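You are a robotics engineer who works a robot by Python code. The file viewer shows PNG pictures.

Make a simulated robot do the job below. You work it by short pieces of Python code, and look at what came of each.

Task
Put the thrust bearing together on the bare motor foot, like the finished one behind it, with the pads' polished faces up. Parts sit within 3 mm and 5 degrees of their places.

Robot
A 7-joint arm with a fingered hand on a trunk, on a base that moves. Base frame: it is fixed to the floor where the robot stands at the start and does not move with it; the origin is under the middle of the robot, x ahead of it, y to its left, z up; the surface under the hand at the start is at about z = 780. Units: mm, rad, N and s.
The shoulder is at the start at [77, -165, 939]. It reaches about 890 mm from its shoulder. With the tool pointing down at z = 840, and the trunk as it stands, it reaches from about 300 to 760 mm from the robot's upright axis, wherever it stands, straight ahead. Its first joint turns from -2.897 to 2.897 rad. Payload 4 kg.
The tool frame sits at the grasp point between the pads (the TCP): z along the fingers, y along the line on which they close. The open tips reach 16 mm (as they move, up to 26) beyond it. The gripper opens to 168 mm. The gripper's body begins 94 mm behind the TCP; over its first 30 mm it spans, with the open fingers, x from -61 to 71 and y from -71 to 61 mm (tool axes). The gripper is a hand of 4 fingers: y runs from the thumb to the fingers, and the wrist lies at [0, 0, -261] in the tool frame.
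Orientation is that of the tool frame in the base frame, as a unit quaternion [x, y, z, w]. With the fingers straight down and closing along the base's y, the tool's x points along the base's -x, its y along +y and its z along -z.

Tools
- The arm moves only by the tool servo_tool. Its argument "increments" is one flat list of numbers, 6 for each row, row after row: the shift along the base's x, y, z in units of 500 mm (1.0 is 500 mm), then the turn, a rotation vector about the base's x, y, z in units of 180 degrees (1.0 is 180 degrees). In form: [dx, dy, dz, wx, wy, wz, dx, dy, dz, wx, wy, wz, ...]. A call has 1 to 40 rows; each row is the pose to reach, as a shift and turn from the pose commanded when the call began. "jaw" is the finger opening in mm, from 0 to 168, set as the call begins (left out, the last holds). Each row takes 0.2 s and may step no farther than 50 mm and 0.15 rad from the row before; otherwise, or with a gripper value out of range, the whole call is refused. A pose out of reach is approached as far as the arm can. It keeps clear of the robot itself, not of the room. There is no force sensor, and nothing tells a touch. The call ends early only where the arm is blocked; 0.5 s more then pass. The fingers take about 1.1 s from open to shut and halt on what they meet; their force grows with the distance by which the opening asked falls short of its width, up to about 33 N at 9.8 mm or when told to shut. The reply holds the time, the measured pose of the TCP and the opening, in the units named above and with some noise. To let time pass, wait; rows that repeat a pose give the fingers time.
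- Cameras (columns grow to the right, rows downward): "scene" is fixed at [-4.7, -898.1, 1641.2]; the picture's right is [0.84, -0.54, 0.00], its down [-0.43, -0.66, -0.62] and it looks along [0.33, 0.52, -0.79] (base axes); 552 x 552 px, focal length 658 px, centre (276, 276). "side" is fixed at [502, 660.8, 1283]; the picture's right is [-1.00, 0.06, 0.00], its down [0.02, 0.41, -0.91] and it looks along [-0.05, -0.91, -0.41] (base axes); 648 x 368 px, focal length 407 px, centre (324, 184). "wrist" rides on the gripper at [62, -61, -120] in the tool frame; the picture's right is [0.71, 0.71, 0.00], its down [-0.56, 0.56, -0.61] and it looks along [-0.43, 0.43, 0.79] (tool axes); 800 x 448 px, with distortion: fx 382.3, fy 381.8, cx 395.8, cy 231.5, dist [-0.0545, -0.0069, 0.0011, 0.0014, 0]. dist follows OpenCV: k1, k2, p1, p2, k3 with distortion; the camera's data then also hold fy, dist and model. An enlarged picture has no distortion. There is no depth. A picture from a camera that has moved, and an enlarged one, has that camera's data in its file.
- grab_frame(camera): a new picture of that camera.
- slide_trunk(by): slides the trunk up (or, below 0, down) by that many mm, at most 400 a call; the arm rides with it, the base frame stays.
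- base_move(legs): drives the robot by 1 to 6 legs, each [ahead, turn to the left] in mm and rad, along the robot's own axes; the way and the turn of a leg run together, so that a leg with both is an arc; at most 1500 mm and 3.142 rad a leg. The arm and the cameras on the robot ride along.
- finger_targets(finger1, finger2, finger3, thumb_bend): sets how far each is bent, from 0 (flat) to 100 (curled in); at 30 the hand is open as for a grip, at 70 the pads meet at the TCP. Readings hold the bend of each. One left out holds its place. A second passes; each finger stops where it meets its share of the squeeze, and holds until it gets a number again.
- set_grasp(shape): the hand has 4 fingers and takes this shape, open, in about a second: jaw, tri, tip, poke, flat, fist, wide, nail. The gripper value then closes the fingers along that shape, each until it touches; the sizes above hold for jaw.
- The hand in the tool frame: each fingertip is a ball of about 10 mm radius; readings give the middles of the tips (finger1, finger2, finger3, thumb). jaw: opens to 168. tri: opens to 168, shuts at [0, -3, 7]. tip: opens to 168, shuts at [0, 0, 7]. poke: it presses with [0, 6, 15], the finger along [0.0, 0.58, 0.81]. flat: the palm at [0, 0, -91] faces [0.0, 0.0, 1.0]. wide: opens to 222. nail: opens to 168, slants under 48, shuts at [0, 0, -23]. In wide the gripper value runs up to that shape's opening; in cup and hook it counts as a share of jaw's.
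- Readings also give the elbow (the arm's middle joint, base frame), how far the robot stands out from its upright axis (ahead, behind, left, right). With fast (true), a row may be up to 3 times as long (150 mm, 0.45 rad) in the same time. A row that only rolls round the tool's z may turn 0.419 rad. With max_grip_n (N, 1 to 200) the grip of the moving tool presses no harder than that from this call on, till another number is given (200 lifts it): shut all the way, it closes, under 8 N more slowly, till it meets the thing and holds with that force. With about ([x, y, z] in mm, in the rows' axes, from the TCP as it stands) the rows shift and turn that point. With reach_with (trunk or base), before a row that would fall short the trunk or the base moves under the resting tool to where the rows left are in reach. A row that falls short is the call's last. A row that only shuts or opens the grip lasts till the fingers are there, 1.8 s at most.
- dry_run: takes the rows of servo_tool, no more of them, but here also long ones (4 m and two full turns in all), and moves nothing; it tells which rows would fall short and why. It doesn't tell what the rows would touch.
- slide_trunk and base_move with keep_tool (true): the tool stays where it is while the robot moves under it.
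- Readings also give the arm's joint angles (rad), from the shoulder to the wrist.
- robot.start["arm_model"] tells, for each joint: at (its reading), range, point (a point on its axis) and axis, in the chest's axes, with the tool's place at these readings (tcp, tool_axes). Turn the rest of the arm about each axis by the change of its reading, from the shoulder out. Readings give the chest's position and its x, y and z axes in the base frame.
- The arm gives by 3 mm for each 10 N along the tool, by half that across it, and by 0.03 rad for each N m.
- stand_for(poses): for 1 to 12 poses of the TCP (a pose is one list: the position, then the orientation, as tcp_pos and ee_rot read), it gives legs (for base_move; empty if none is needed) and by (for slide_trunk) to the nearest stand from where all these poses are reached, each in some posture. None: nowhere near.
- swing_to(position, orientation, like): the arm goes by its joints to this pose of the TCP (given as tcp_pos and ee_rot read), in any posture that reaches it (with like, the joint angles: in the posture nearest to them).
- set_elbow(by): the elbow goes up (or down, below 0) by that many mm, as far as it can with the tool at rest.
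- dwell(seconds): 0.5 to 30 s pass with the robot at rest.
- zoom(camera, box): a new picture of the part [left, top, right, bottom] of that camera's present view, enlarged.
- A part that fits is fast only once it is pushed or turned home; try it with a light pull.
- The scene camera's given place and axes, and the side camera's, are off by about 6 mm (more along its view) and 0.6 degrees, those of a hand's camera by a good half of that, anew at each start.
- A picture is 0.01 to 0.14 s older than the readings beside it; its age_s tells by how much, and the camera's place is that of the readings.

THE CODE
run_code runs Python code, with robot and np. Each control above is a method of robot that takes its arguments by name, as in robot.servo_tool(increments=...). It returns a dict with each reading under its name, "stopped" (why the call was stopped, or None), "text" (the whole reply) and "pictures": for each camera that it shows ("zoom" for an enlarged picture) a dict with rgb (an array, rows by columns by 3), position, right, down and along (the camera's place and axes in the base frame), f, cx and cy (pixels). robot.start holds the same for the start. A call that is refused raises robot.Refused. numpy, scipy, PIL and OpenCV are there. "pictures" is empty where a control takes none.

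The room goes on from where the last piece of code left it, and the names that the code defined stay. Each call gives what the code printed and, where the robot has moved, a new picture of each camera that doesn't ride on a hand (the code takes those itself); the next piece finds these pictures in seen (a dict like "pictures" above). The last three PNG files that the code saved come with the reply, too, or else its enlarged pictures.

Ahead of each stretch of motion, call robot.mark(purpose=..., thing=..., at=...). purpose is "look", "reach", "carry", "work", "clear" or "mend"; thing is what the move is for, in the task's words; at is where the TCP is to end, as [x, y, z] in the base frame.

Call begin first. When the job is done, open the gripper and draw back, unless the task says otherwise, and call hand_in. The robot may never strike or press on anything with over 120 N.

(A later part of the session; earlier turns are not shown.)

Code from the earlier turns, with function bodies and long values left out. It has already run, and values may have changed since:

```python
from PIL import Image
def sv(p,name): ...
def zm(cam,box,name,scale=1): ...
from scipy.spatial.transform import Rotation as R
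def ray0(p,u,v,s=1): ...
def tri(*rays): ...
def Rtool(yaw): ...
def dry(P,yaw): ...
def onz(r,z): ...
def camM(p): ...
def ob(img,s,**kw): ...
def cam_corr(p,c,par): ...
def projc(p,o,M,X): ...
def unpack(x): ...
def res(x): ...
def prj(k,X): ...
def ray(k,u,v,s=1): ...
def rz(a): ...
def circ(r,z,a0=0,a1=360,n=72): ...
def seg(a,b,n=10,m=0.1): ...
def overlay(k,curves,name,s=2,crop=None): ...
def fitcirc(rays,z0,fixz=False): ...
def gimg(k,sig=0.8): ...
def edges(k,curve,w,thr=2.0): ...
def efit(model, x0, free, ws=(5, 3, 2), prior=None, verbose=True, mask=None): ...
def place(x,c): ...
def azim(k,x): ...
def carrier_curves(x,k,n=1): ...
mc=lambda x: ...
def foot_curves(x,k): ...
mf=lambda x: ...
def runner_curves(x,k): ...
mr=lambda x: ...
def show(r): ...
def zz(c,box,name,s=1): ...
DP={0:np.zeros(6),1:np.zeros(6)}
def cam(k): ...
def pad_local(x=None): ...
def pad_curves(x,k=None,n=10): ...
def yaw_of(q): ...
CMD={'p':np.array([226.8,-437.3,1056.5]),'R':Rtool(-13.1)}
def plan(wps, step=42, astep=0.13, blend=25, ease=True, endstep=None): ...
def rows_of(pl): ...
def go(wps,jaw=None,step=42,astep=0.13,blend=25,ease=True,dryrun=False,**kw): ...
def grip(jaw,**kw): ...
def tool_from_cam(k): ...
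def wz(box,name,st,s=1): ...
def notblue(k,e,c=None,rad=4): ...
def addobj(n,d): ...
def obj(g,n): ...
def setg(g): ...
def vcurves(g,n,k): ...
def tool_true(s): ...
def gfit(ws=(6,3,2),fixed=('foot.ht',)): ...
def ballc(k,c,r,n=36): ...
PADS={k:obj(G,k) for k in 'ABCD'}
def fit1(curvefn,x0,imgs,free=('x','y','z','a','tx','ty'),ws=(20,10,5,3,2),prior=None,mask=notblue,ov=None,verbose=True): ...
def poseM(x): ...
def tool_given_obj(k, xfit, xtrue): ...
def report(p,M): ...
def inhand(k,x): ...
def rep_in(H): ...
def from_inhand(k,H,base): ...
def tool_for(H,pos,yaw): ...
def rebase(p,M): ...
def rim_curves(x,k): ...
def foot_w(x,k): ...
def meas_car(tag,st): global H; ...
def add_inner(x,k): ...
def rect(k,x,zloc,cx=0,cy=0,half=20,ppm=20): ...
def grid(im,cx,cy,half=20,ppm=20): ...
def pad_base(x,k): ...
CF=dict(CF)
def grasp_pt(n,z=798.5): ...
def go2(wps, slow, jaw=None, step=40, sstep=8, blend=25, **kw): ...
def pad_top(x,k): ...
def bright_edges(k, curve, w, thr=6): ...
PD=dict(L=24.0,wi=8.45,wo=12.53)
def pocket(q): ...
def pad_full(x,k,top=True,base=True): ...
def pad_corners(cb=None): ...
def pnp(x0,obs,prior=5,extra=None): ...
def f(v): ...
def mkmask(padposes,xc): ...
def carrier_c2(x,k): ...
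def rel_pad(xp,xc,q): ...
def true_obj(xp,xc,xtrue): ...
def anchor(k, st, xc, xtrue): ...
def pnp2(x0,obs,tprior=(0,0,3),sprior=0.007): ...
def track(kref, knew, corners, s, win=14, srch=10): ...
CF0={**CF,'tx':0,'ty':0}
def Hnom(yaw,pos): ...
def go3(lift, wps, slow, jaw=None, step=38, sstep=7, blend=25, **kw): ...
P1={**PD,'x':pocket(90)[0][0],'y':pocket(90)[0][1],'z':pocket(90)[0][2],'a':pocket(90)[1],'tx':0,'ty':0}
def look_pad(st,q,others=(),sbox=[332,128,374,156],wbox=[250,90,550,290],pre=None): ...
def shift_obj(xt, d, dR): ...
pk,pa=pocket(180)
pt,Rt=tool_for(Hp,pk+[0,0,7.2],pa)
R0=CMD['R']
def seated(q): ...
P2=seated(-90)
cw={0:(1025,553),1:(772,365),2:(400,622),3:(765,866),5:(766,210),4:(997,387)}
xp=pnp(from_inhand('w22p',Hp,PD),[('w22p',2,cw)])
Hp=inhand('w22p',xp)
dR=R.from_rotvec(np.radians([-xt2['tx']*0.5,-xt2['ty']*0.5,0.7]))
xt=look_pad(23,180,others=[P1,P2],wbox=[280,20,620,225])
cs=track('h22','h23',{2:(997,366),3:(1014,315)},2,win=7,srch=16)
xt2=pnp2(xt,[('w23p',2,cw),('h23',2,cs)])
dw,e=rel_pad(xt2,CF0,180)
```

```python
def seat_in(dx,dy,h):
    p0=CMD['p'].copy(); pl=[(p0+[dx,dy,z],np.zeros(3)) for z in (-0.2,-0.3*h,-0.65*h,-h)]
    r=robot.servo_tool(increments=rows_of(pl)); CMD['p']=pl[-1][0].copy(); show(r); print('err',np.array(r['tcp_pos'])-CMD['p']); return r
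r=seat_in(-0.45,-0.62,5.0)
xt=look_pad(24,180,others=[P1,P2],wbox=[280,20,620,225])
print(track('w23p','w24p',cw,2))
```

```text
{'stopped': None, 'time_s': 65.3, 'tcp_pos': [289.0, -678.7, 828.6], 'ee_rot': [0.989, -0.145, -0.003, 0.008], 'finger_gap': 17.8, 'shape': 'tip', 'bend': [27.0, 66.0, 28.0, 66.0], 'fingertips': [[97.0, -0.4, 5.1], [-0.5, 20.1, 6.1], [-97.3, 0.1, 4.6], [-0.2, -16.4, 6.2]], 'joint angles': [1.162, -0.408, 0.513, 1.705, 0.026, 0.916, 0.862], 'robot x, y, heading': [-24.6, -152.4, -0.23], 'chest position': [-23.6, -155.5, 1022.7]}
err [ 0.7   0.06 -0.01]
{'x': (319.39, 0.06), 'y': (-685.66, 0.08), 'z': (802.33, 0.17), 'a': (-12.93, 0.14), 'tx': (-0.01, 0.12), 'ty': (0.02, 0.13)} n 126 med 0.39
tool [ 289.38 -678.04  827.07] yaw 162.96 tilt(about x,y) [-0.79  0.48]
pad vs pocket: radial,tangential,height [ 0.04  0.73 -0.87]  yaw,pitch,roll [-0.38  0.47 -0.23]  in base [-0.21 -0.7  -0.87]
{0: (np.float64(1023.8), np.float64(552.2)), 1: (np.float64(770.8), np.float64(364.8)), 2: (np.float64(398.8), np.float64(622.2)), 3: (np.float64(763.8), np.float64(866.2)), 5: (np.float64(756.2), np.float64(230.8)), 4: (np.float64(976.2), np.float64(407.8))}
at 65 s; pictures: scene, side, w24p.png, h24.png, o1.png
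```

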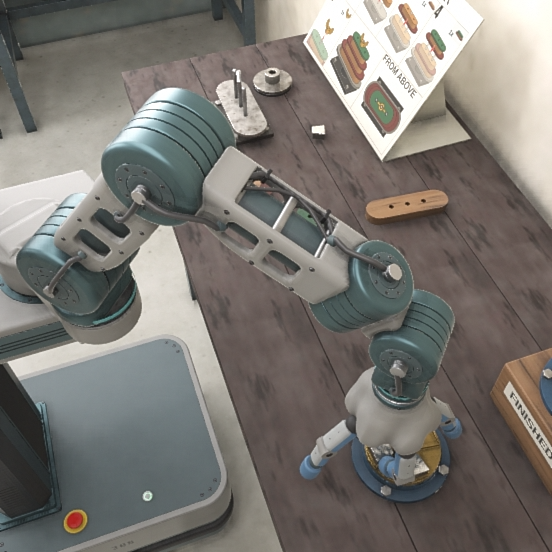

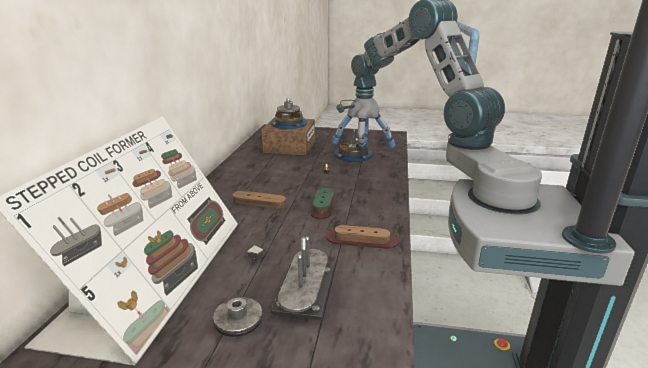

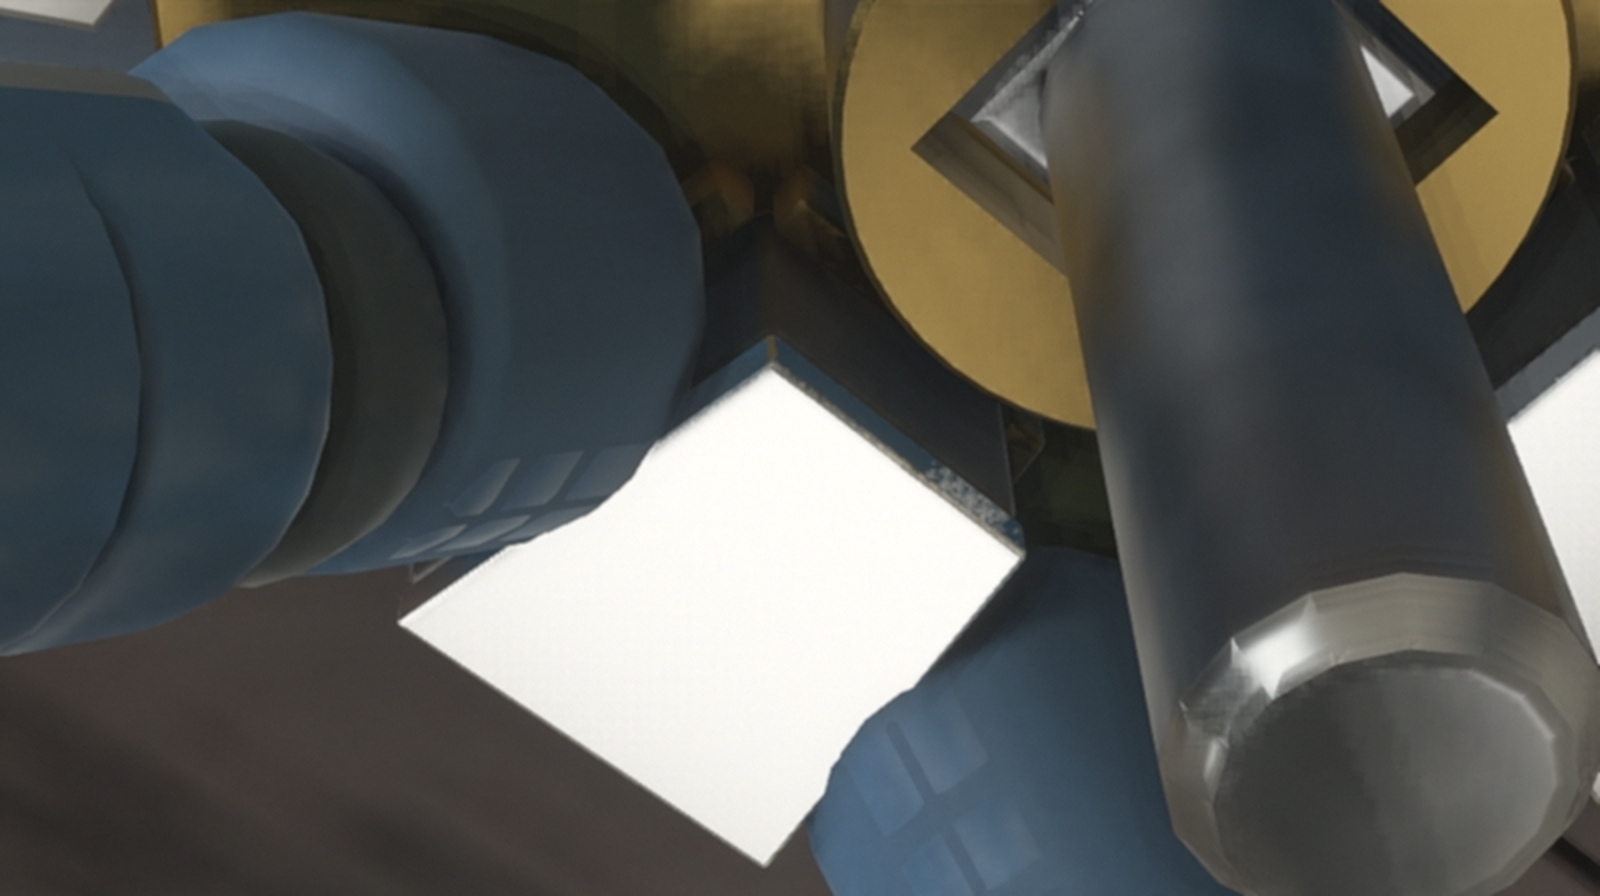

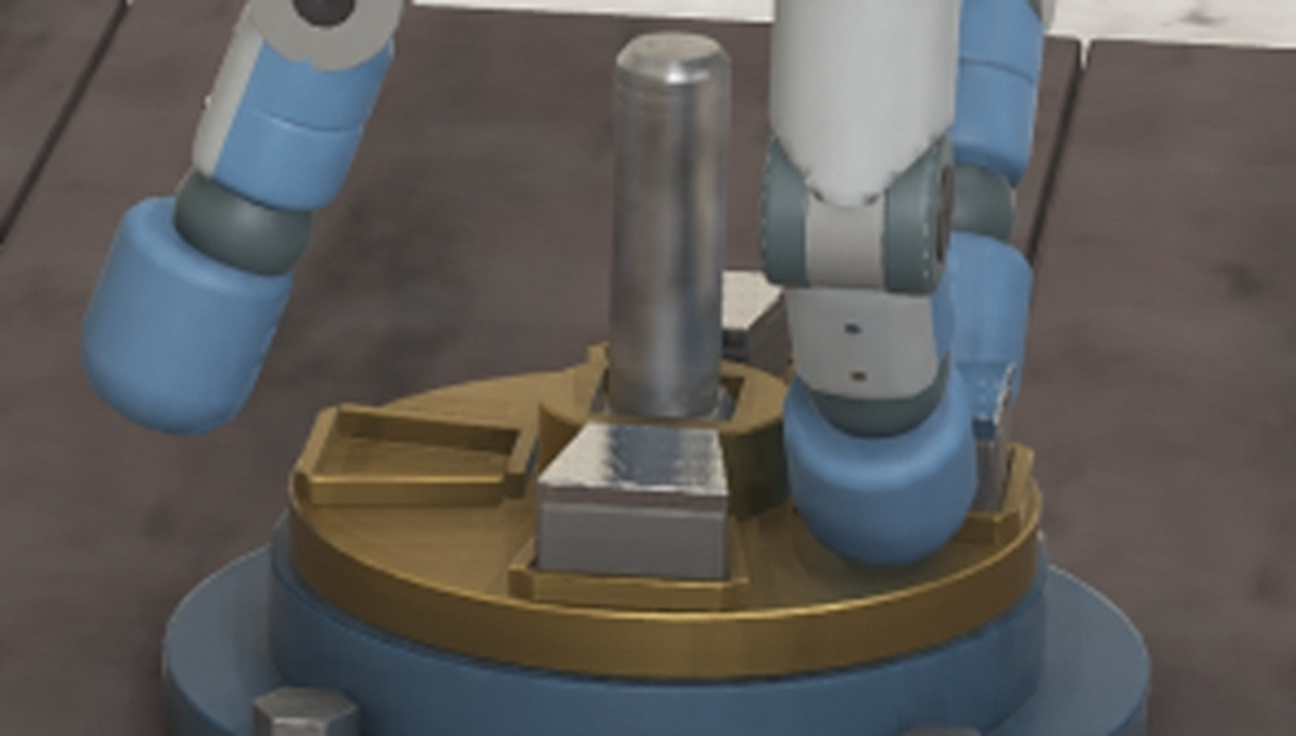

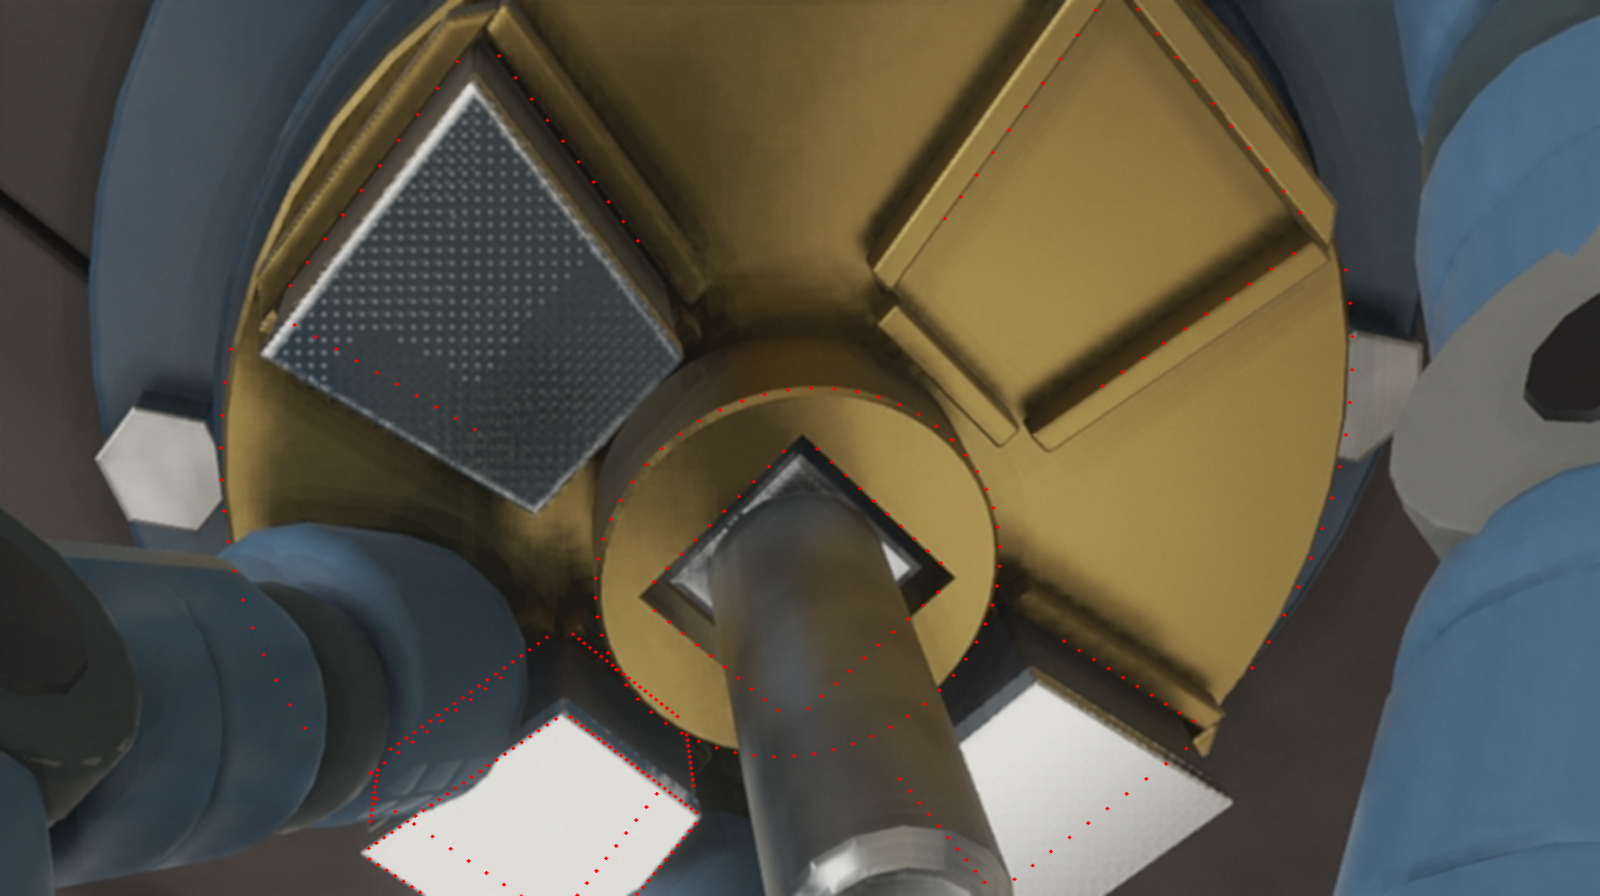

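```python
robot.mark(purpose='clear',thing='third pad',at=[305,-640,912])
r=grip(38)
R0=CMD['R']
r=go([(CMD['p']+[0,0,20],R0),(CMD['p']+[0,0,74],R0),([310,-630,915],Rtool(-199))],step=38,blend=20)
g=grasp_pt('D',798.7); psi=PADS['D']['a']-180
robot.mark(purpose='reach',thing='fourth pad',at=list(map(float,g)))
r=robot.set_grasp(shape='jaw'); show(r)
wps=[([520,-250,915],Rtool(-209)),(g+[0,0,75],Rtool(psi)),(g+[0,0,22],Rtool(psi))]
go(wps,dryrun=True)
```

```text
{'stopped': None, 'time_s': 66.7, 'tcp_pos': [288.8, -679.3, 827.9], 'ee_rot': [0.989, -0.145, -0.004, 0.007], 'finger_gap': 39.5, 'shape': 'tip', 'bend': [8.0, 65.0, 9.0, 60.0], 'fingertips': [[120.0, 0.3, -9.5], [0.0, 21.7, 4.1], [-119.7, -0.2, -9.1], [-0.5, -25.6, 5.1]], 'joint angles': [1.162, -0.408, 0.515, 1.705, 0.024, 0.915, 0.862], 'robot x, y, heading': [-24.6, -152.4, -0.231], 'chest position': [-23.5, -155.6, 1022.6]}
{'stopped': None, 'time_s': 68.3, 'tcp_pos': [311.3, -630.2, 914.2], 'ee_rot': [0.986, -0.166, -0.001, 0.003], 'finger_gap': 36.9, 'shape': 'tip', 'bend': [5.0, 61.0, 4.0, 61.0], 'fingertips': [[124.3, 0.2, -12.4], [0.8, 27.3, 7.0], [-124.1, 0.2, -12.5], [-0.3, -28.7, 7.1]], 'joint angles': [1.124, -0.461, 0.278, 1.73, 0.016, 1.129, 1.0], 'robot x, y, heading': [-24.6, -152.4, -0.23], 'chest position': [-23.5, -155.5, 1022.4]}
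rows 6 cmd [ 310. -630.  915.] err [ 1.3 -0.2 -0.8] rot err deg [-0.32  0.17 -0.11]
{'stopped': None, 'time_s': 69.2, 'tcp_pos': [310.9, -630.6, 914.0], 'ee_rot': [0.986, -0.166, 0.0, 0.002], 'finger_gap': 166.8, 'shape': 'jaw', 'bend': [29.0, 31.0, 29.0, 30.0], 'fingertips': [[93.9, 0.3, 6.3], [-0.3, 91.4, 7.0], [-95.2, -0.2, 5.5], [0.5, -91.7, 7.5]], 'joint angles': [1.124, -0.459, 0.279, 1.728, 0.012, 1.131, 1.0], 'robot x, y, heading': [-24.6, -152.4, -0.231], 'chest position': [-23.5, -155.6, 1022.4]}
18 every row is in reach
fingertips at the last pose, as now bent (base frame): [[684.0, -132.0, 815.0], [556.0, -158.0, 814.0], [525.0, -30.0, 815.0], [654.0, -4.0, 814.0]]
at 69 s; pictures: scene, side
```

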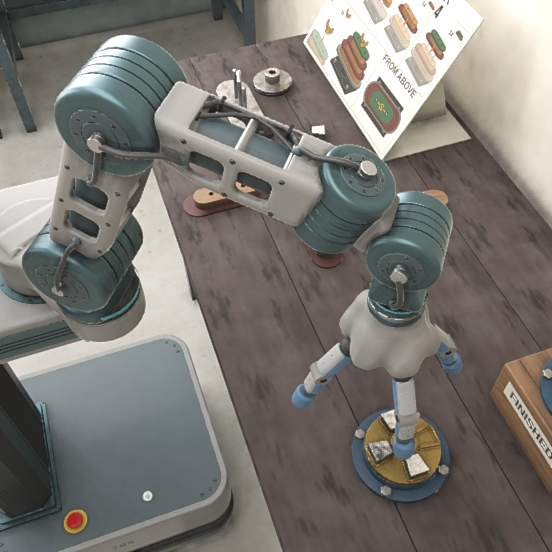

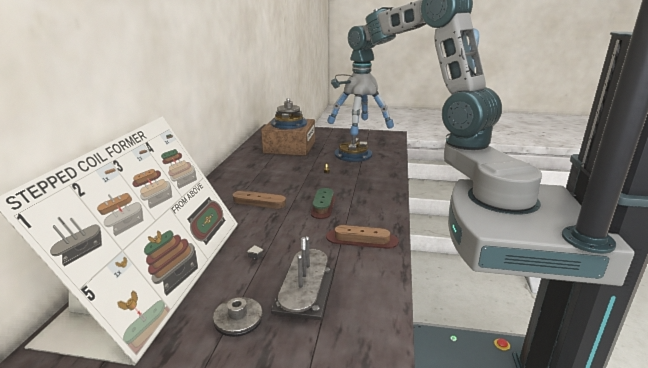

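```python
zz('scene',[365,400,445,490],'cc',1.5); zz('side',[332,128,374,156],'cs',2)
for q in (90,-90,180):
    xx=fit1(pad_top,seated(q),['cc'],free=('x','y','a'),ws=(5,3,2),mask=None); rel_pad(xx,CF0,q)
CFn=fit1(carrier_c2,CF,['cc','cs'],free=('x','y','z','a'),ws=(3,2),mask=mkmask([P1,P2,seated(180)],CF))
r=go2(wps,g,jaw=46,step=44)
wz([300,140,500,290],'w25',25,1.5)
x=fit1(pad_top,{**PADS['D'],**PD},['w25'],free=('x','y','z','a'),ws=(25,12,4,2),ov='o1')
Hp=inhand('w25',x); rep_in(Hp); p,M=tool_given_obj('w25',x,PADS['D']); report(p,M); print('want',g)
Image.open('cc.png').save('o2.png'); Image.open('cs.png').save('o3.png')
```

```text
{'x': (327.67, 0.05), 'y': (-653.35, 0.05), 'a': (76.64, 0.37)} n 68 med 0.19
pad vs pocket: radial,tangential,height [0.68 0.1  0.  ]  yaw,pitch,roll [-0.12  0.   -0.  ]  in base [0.06 0.68 0.  ]
{'x': (312.55, 0.04), 'y': (-717.98, 0.04), 'a': (-103.58, 0.27)} n 84 med 0.24
pad vs pocket: radial,tangential,height [-0.21 -0.02  0.  ]  yaw,pitch,roll [-0.34  0.   -0.  ]  in base [0.03 0.21 0.  ]
{'x': (287.95, 0.04), 'y': (-678.04, 0.04), 'a': (167.0, 0.26)} n 96 med 0.03
pad vs pocket: radial,tangential,height [ 0.17 -0.5   0.  ]  yaw,pitch,roll [ 0.23  0.   -0.  ]  in base [-0.05  0.52  0.  ]
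{'x': (320.08, 0.04), 'y': (-686.1, 0.07), 'z': (801.82, 0.05), 'a': (-13.24, 0.15)} n 176 med 0.26
{'stopped': None, 'time_s': 73.9, 'tcp_pos': [605.3, -81.8, 798.3], 'ee_rot': [0.961, -0.278, -0.001, 0.001], 'finger_gap': 45.6, 'shape': 'jaw', 'bend': [59.0, 59.0, 59.0, 59.0], 'fingertips': [[33.4, 0.3, 6.8], [0.7, 31.5, 7.1], [-33.4, 0.0, 6.5], [0.3, -32.6, 6.8]], 'joint angles': [0.084, -0.637, 0.653, 1.585, -0.002, 0.908, 2.461], 'robot x, y, heading': [-24.6, -152.4, -0.231], 'chest position': [-23.1, -157.3, 1021.1]}
rows 21 cmd [604.6  -81.06 798.7 ] err [ 0.7  -0.74 -0.4 ] rot err deg [-0.08  0.14  0.31]
{'x': (604.43, 0.15), 'y': (-81.17, 0.03), 'z': (777.72, 0.2), 'a': (-32.52, 0.19)} n 91 med 0.02
in hand (upright axes): pos [ -1.27   0.8  -18.34] euler zyx [179.77   0.13   0.07]
tool [604.65 -80.18 797.68] yaw 147.65 tilt(about x,y) [0.13 0.07]
want [604.6  -81.06 798.7 ]
at 74 s; pictures: scene, side, o1.png, o2.png, o3.png
```

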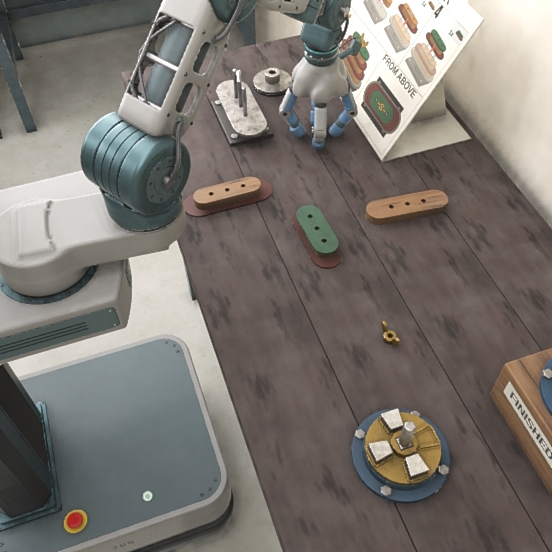

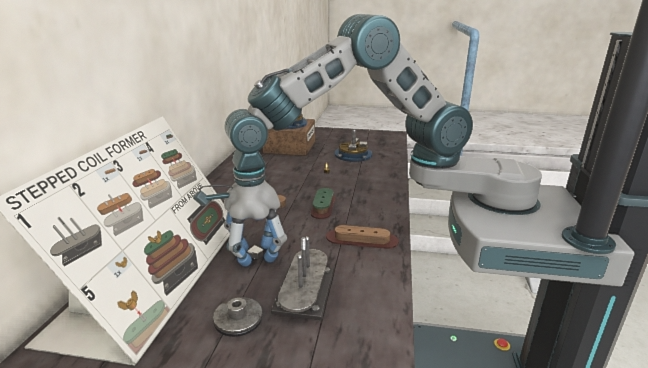

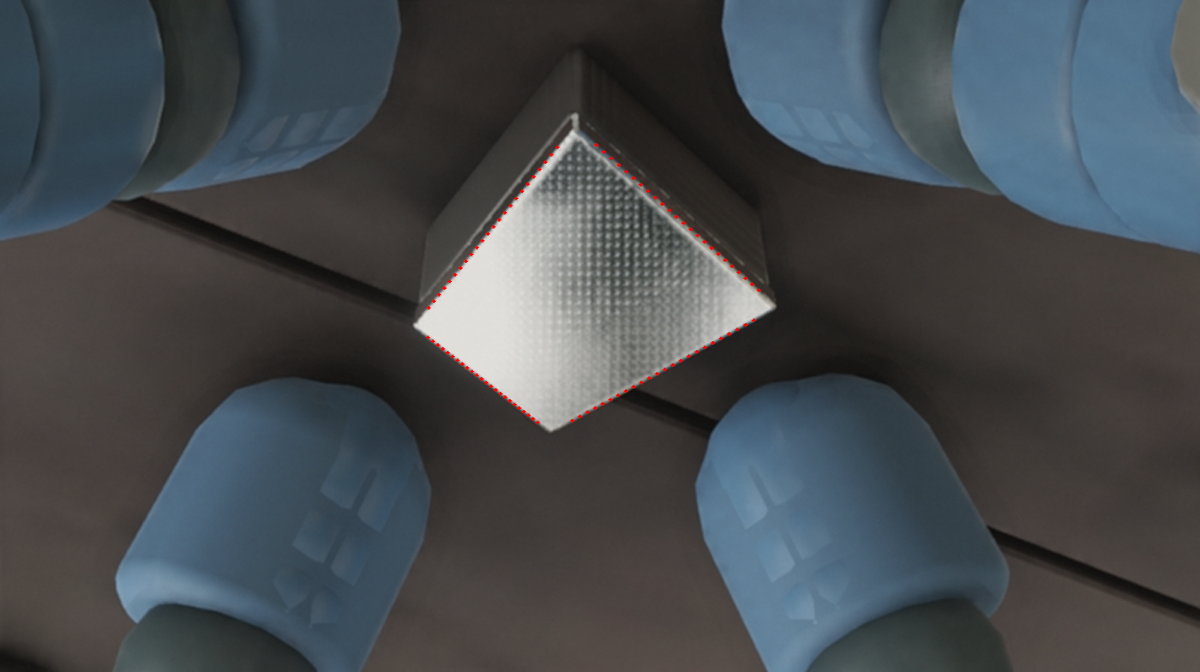

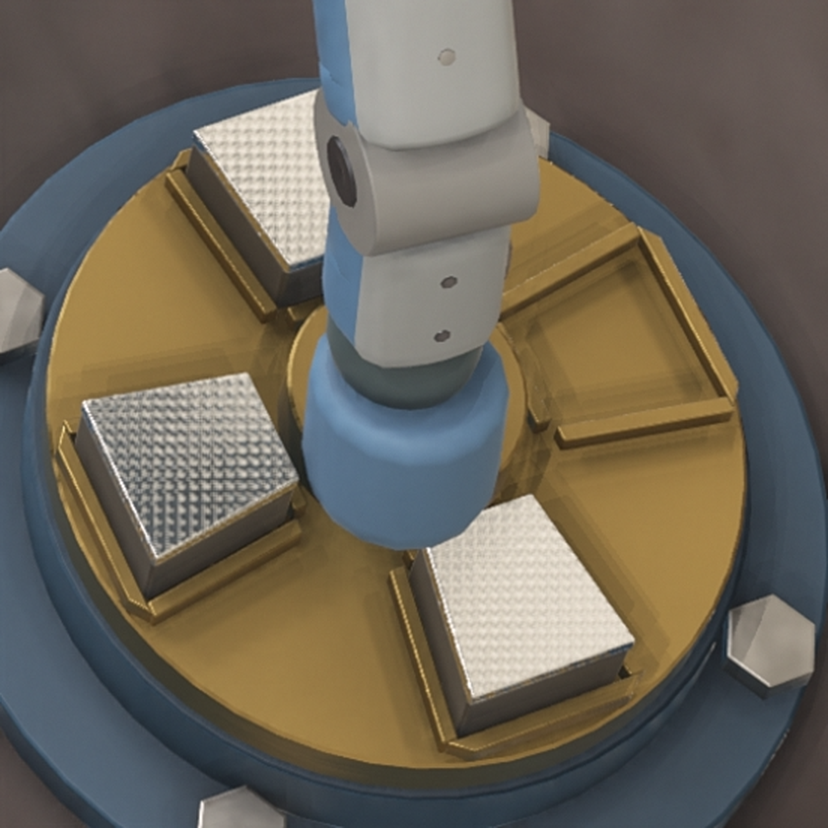

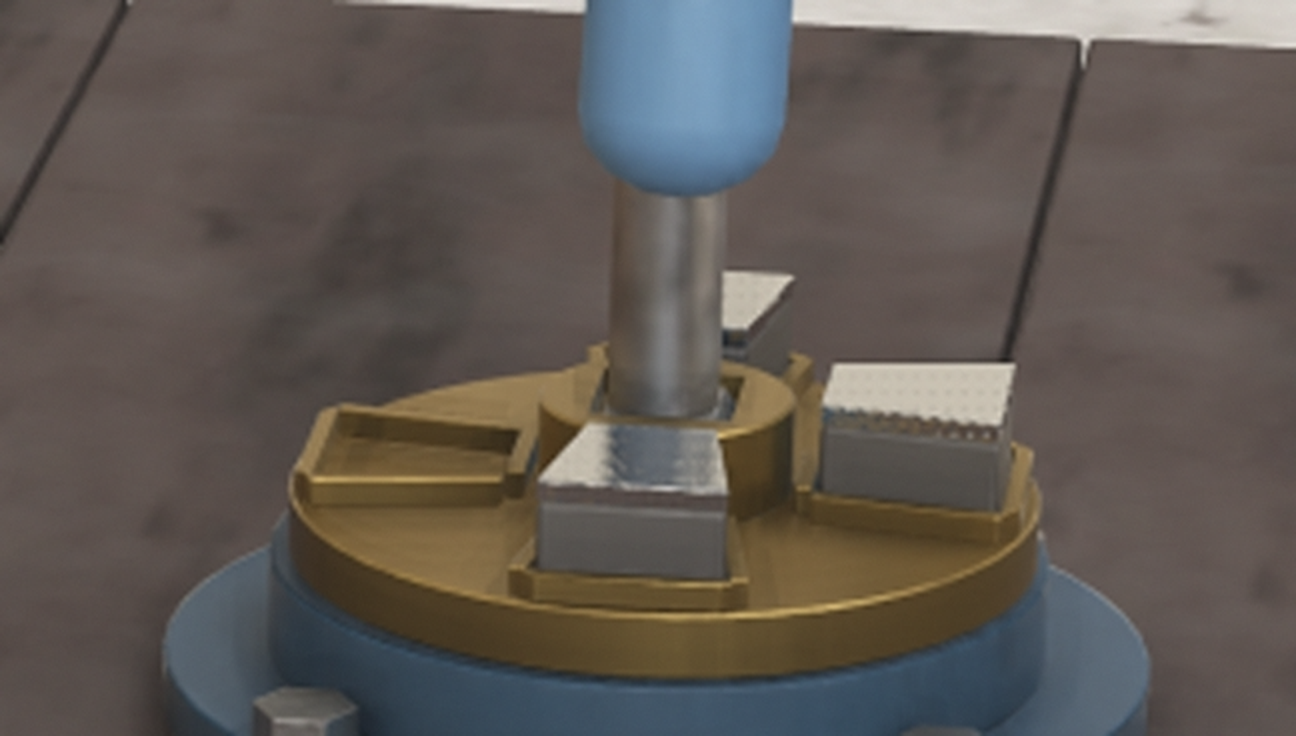

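```python
r=go([(CMD['p']+[0,-0.7,0.9],CMD['R'])])
r=robot.finger_targets(finger2=69,thumb_bend=69); show(r)
wz([320,135,480,250],'w26p',26,2)
```

```text
{'stopped': None, 'time_s': 74.5, 'tcp_pos': [605.9, -80.9, 799.2], 'ee_rot': [0.961, -0.278, -0.001, 0.001], 'finger_gap': 45.6, 'shape': 'jaw', 'bend': [59.0, 59.0, 59.0, 59.0], 'fingertips': [[33.4, 0.3, 6.8], [0.7, 31.5, 7.1], [-33.4, 0.0, 6.5], [0.3, -32.6, 6.8]], 'joint angles': [0.084, -0.635, 0.651, 1.58, -0.002, 0.913, 2.459], 'robot x, y, heading': [-24.6, -152.4, -0.23], 'chest position': [-23.1, -157.3, 1021.1]}
rows 1 cmd [604.6  -81.76 799.6 ] err [ 1.3   0.86 -0.4 ] rot err deg [-0.08  0.14  0.31]
{'stopped': None, 'time_s': 75.8, 'tcp_pos': [606.2, -79.7, 801.6], 'ee_rot': [0.961, -0.277, 0.001, -0.002], 'finger_gap': 23.5, 'shape': 'fingers', 'bend': [59.0, 63.0, 59.0, 68.0], 'fingertips': [[33.4, 0.3, 6.8], [-0.1, 23.9, 9.1], [-33.4, 0.0, 6.5], [0.1, -20.2, 9.9]], 'joint angles': [0.084, -0.637, 0.648, 1.58, -0.003, 0.911, 2.461], 'robot x, y, heading': [-24.6, -152.4, -0.23], 'chest position': [-23.3, -157.2, 1021.1]}
at 76 s; pictures: scene, side, w26p.png
```

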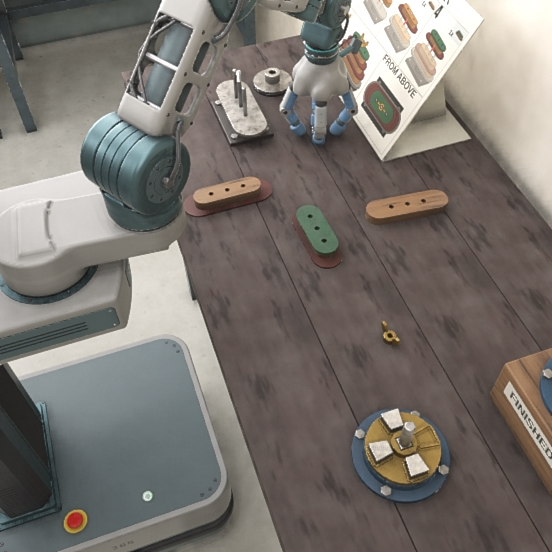

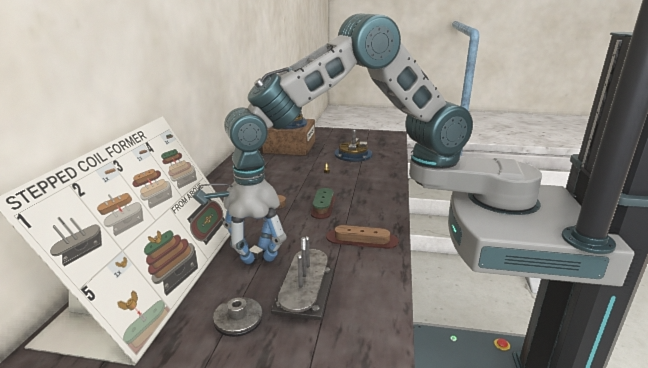

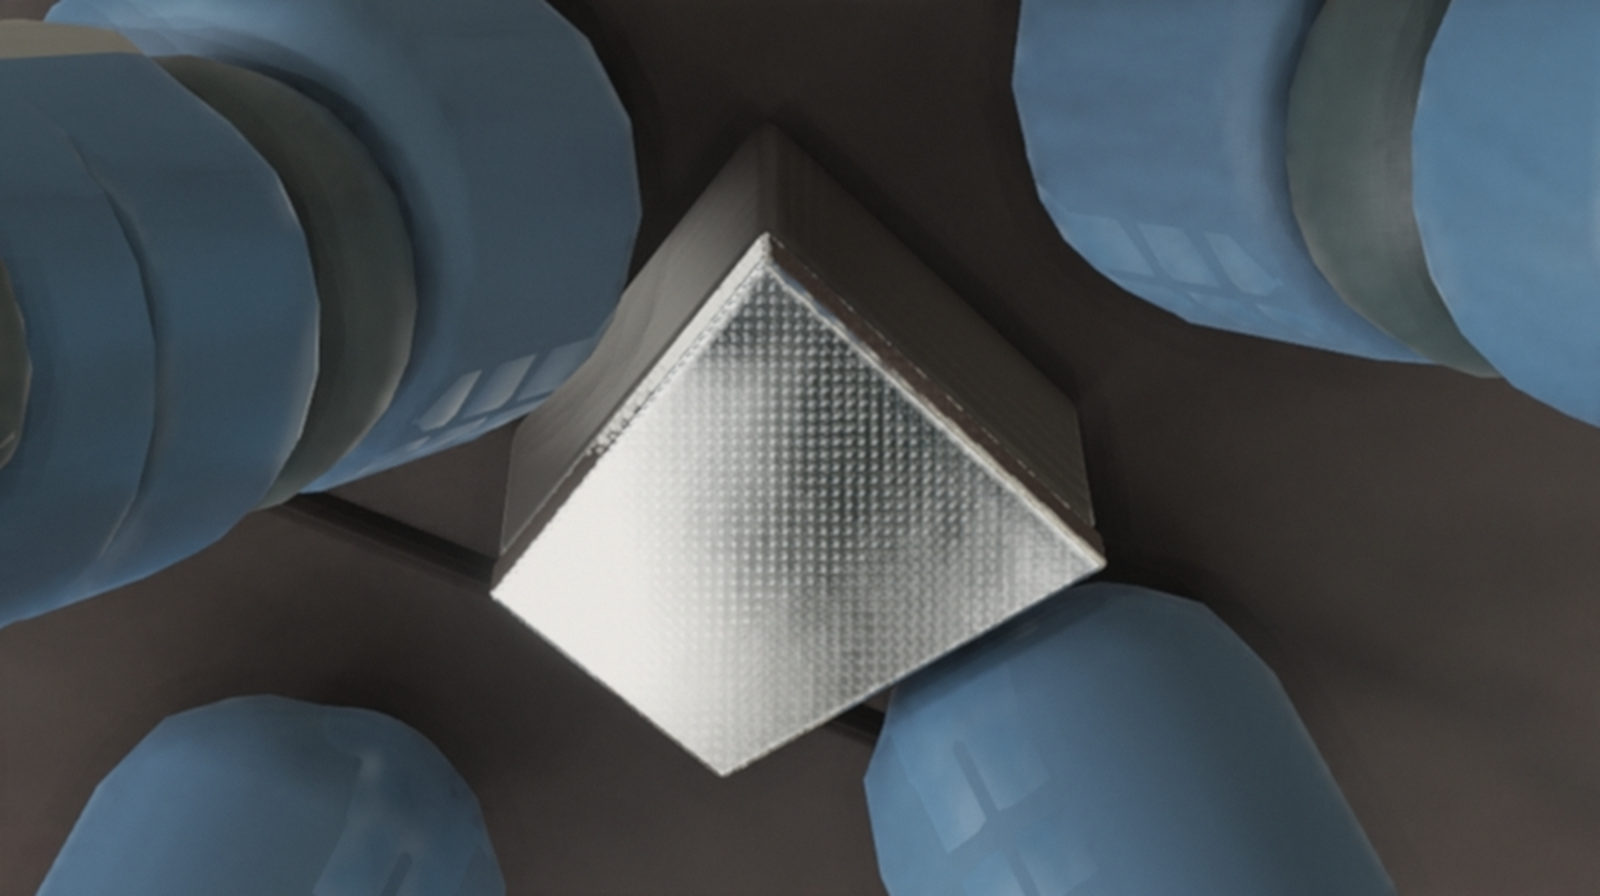

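```python
robot.mark(purpose='mend',thing='fourth pad',at=[604.6,-81.8,802.8])
r=go([(CMD['p']+[0,0,3.2],CMD['R'])])
r=robot.finger_targets(finger2=70,thumb_bend=70); show(r)
wz([320,135,480,250],'w27p',27,2)
zz('side',[235,235,275,270],'h27',2)
```

```text
{'stopped': None, 'time_s': 76.6, 'tcp_pos': [605.4, -82.7, 803.6], 'ee_rot': [0.961, -0.277, -0.001, 0.001], 'finger_gap': 18.7, 'shape': 'fingers', 'bend': [59.0, 60.0, 59.0, 69.0], 'fingertips': [[33.4, 0.3, 6.8], [-0.3, 26.7, 12.7], [-33.4, 0.0, 6.5], [-0.7, -8.6, 5.3]], 'joint angles': [0.084, -0.635, 0.642, 1.583, -0.002, 0.918, 2.457], 'robot x, y, heading': [-24.6, -152.4, -0.231], 'chest position': [-23.2, -157.3, 1021.1]}
rows 1 cmd [604.6  -81.76 802.8 ] err [ 0.8  -0.94  0.8 ] rot err deg [-0.08  0.14  0.42]
{'stopped': None, 'time_s': 77.5, 'tcp_pos': [605.4, -82.8, 803.8], 'ee_rot': [0.961, -0.277, -0.001, 0.001], 'finger_gap': 18.9, 'shape': 'fingers', 'bend': [59.0, 60.0, 59.0, 70.0], 'fingertips': [[33.4, 0.3, 6.8], [-0.3, 26.7, 12.7], [-33.4, 0.0, 6.5], [0.2, -9.5, 8.7]], 'joint angles': [0.084, -0.635, 0.644, 1.581, 0.0, 0.92, 2.457], 'robot x, y, heading': [-24.6, -152.4, -0.231], 'chest position': [-23.3, -157.3, 1021.1]}
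at 78 s; pictures: scene, side, w27p.png, h27.png
```

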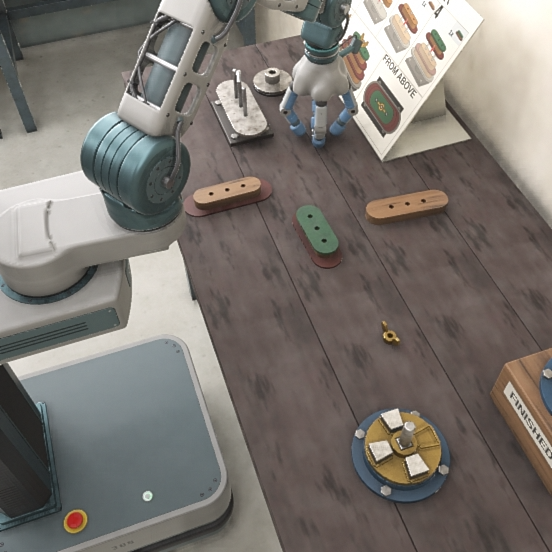

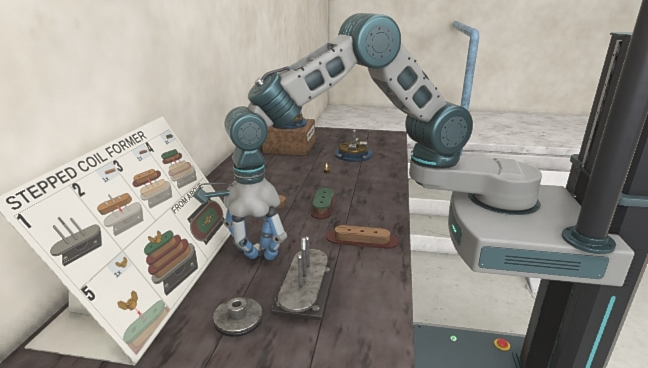

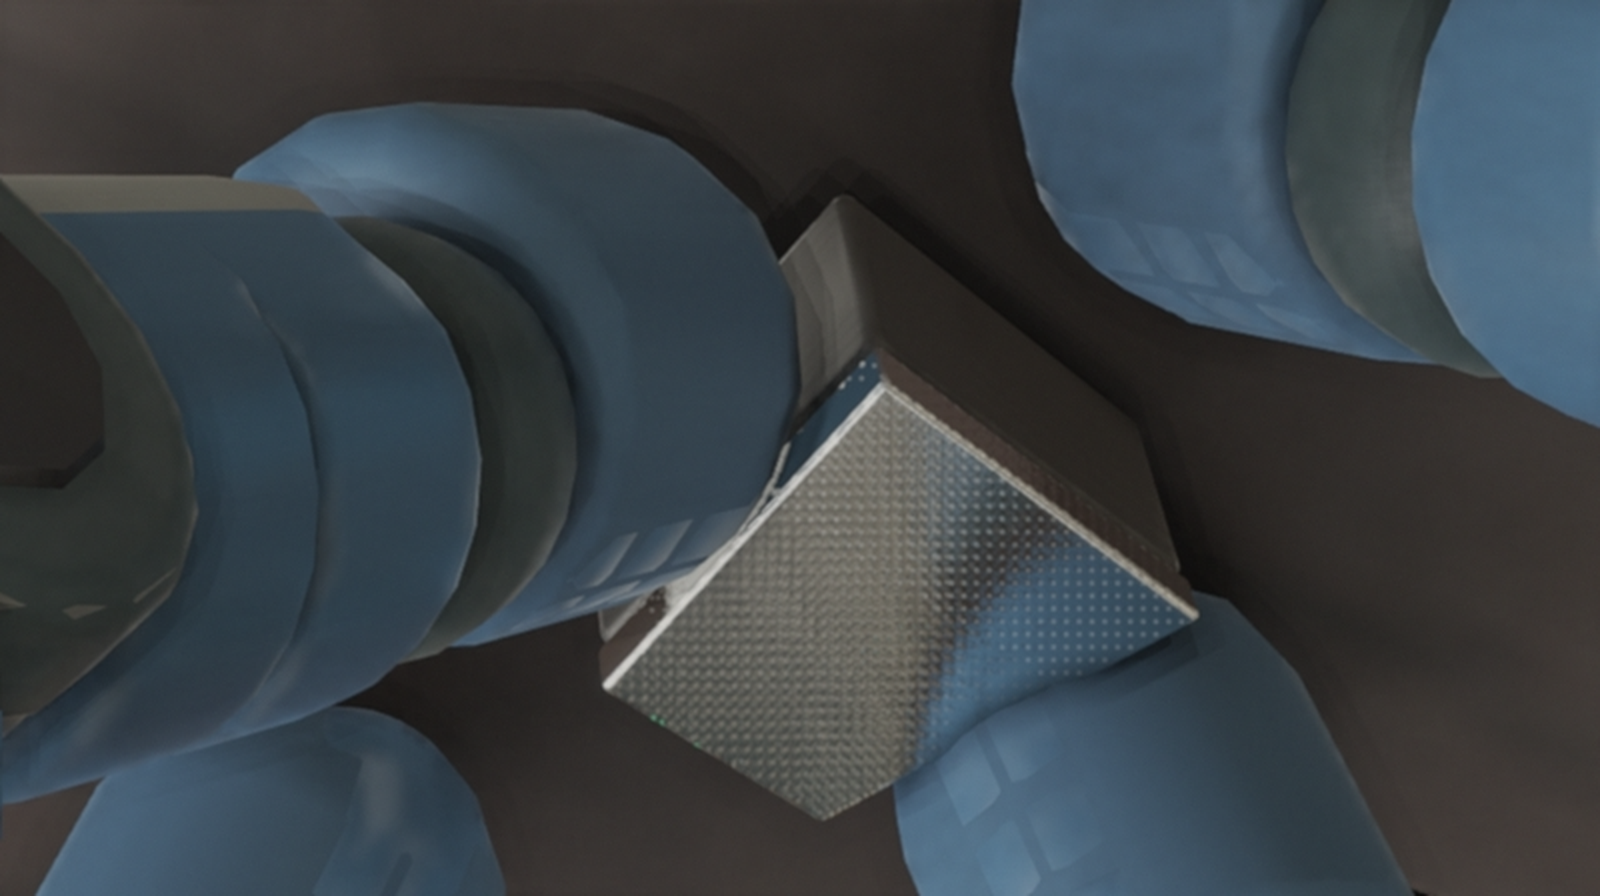

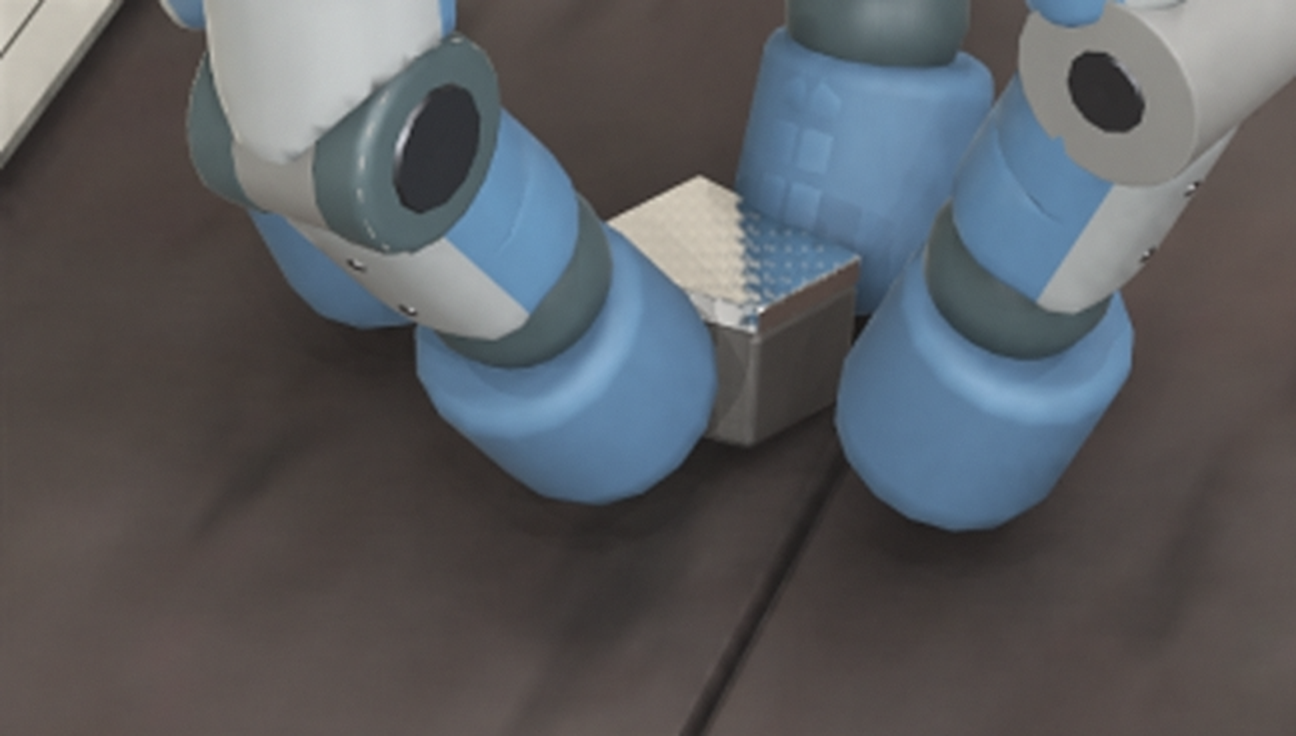

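```python
cw={0:(601,687),1:(823,821),2:(1198,617),3:(884,385),7:(840,196),6:(1139,423)}
xp=pnp(from_inhand('w27p',Hp,PD),[('w27p',2,cw)],prior=30); Hp=inhand('w27p',xp); rep_in(Hp)
print(place(xp,pad_corners())); print(tool_from_cam('w27p')[0])
```

```text
pnp [600.56 -87.61 781.02 -32.19   7.94  -8.09] sd [0.33 0.14 0.45 0.22 0.33 0.35] max 0.96
in hand (upright axes): pos [ -1.59   6.5  -20.93] euler zyx [-179.79    2.68  -11.17]
[[ 592.61  -76.47  797.77]
 [ 583.93  -90.39  794.57]
 [ 601.9  -106.56  794.87]
 [ 614.82  -85.83  799.63]
 [ 594.87  -74.75  782.65]
 [ 586.49  -88.19  779.56]
 [ 603.96 -104.04  779.84]
 [ 616.57  -83.8   784.48]]
[602.72 -81.23 801.93]
at 78 s; pictures: none, as the robot has not moved
```

```python
robot.mark(purpose='mend',thing='fourth pad',at=[602.8,-88,799.3])
r=grip(48)
r=go([(CMD['p']+[-2.0,-6.2,-3.3],CMD['R'])],step=4,ease=False)
wz([300,140,500,290],'w28',28,1.5)
x=fit1(pad_top,from_inhand('w28',Hnom(180,[0,0,-19.5]),PD),['w28'],free=('x','y','z','a'),ws=(25,12,4,2),ov='o1')
Hp=inhand('w28',x); rep_in(Hp)
```

```text
{'stopped': None, 'time_s': 79.0, 'tcp_pos': [605.5, -82.8, 803.1], 'ee_rot': [0.961, -0.277, -0.001, 0.001], 'finger_gap': 48.1, 'shape': 'jaw', 'bend': [58.0, 58.0, 58.0, 59.0], 'fingertips': [[33.8, 0.7, 6.6], [1.2, 34.4, 7.2], [-33.8, 0.0, 7.2], [0.3, -33.7, 7.2]], 'joint angles': [0.086, -0.635, 0.644, 1.583, -0.002, 0.916, 2.457], 'robot x, y, heading': [-24.6, -152.4, -0.231], 'chest position': [-23.1, -157.3, 1021.1]}
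{'stopped': None, 'time_s': 79.8, 'tcp_pos': [601.8, -89.2, 798.9], 'ee_rot': [0.961, -0.277, -0.001, 0.0], 'finger_gap': 47.7, 'shape': 'jaw', 'bend': [58.0, 59.0, 59.0, 59.0], 'fingertips': [[33.8, 0.7, 6.6], [1.2, 34.4, 7.2], [-33.8, 0.0, 7.2], [0.3, -33.7, 7.2]], 'joint angles': [0.096, -0.639, 0.641, 1.602, -0.002, 0.902, 2.45], 'robot x, y, heading': [-24.6, -152.4, -0.231], 'chest position': [-23.1, -157.3, 1021.1]}
rows 2 cmd [602.6  -87.96 799.5 ] err [-0.8  -1.24 -0.6 ] rot err deg [0.03 0.11 0.42]
{'x': (602.11, 0.14), 'y': (-89.53, 0.04), 'z': (778.3, 0.2), 'a': (-33.03, 0.19)} n 92 med 0.03
in hand (upright axes): pos [ -0.22   1.63 -19.45] euler zyx [179.27   0.    -0.  ]
at 80 s; pictures: scene, side, w28.png, o1.png
```

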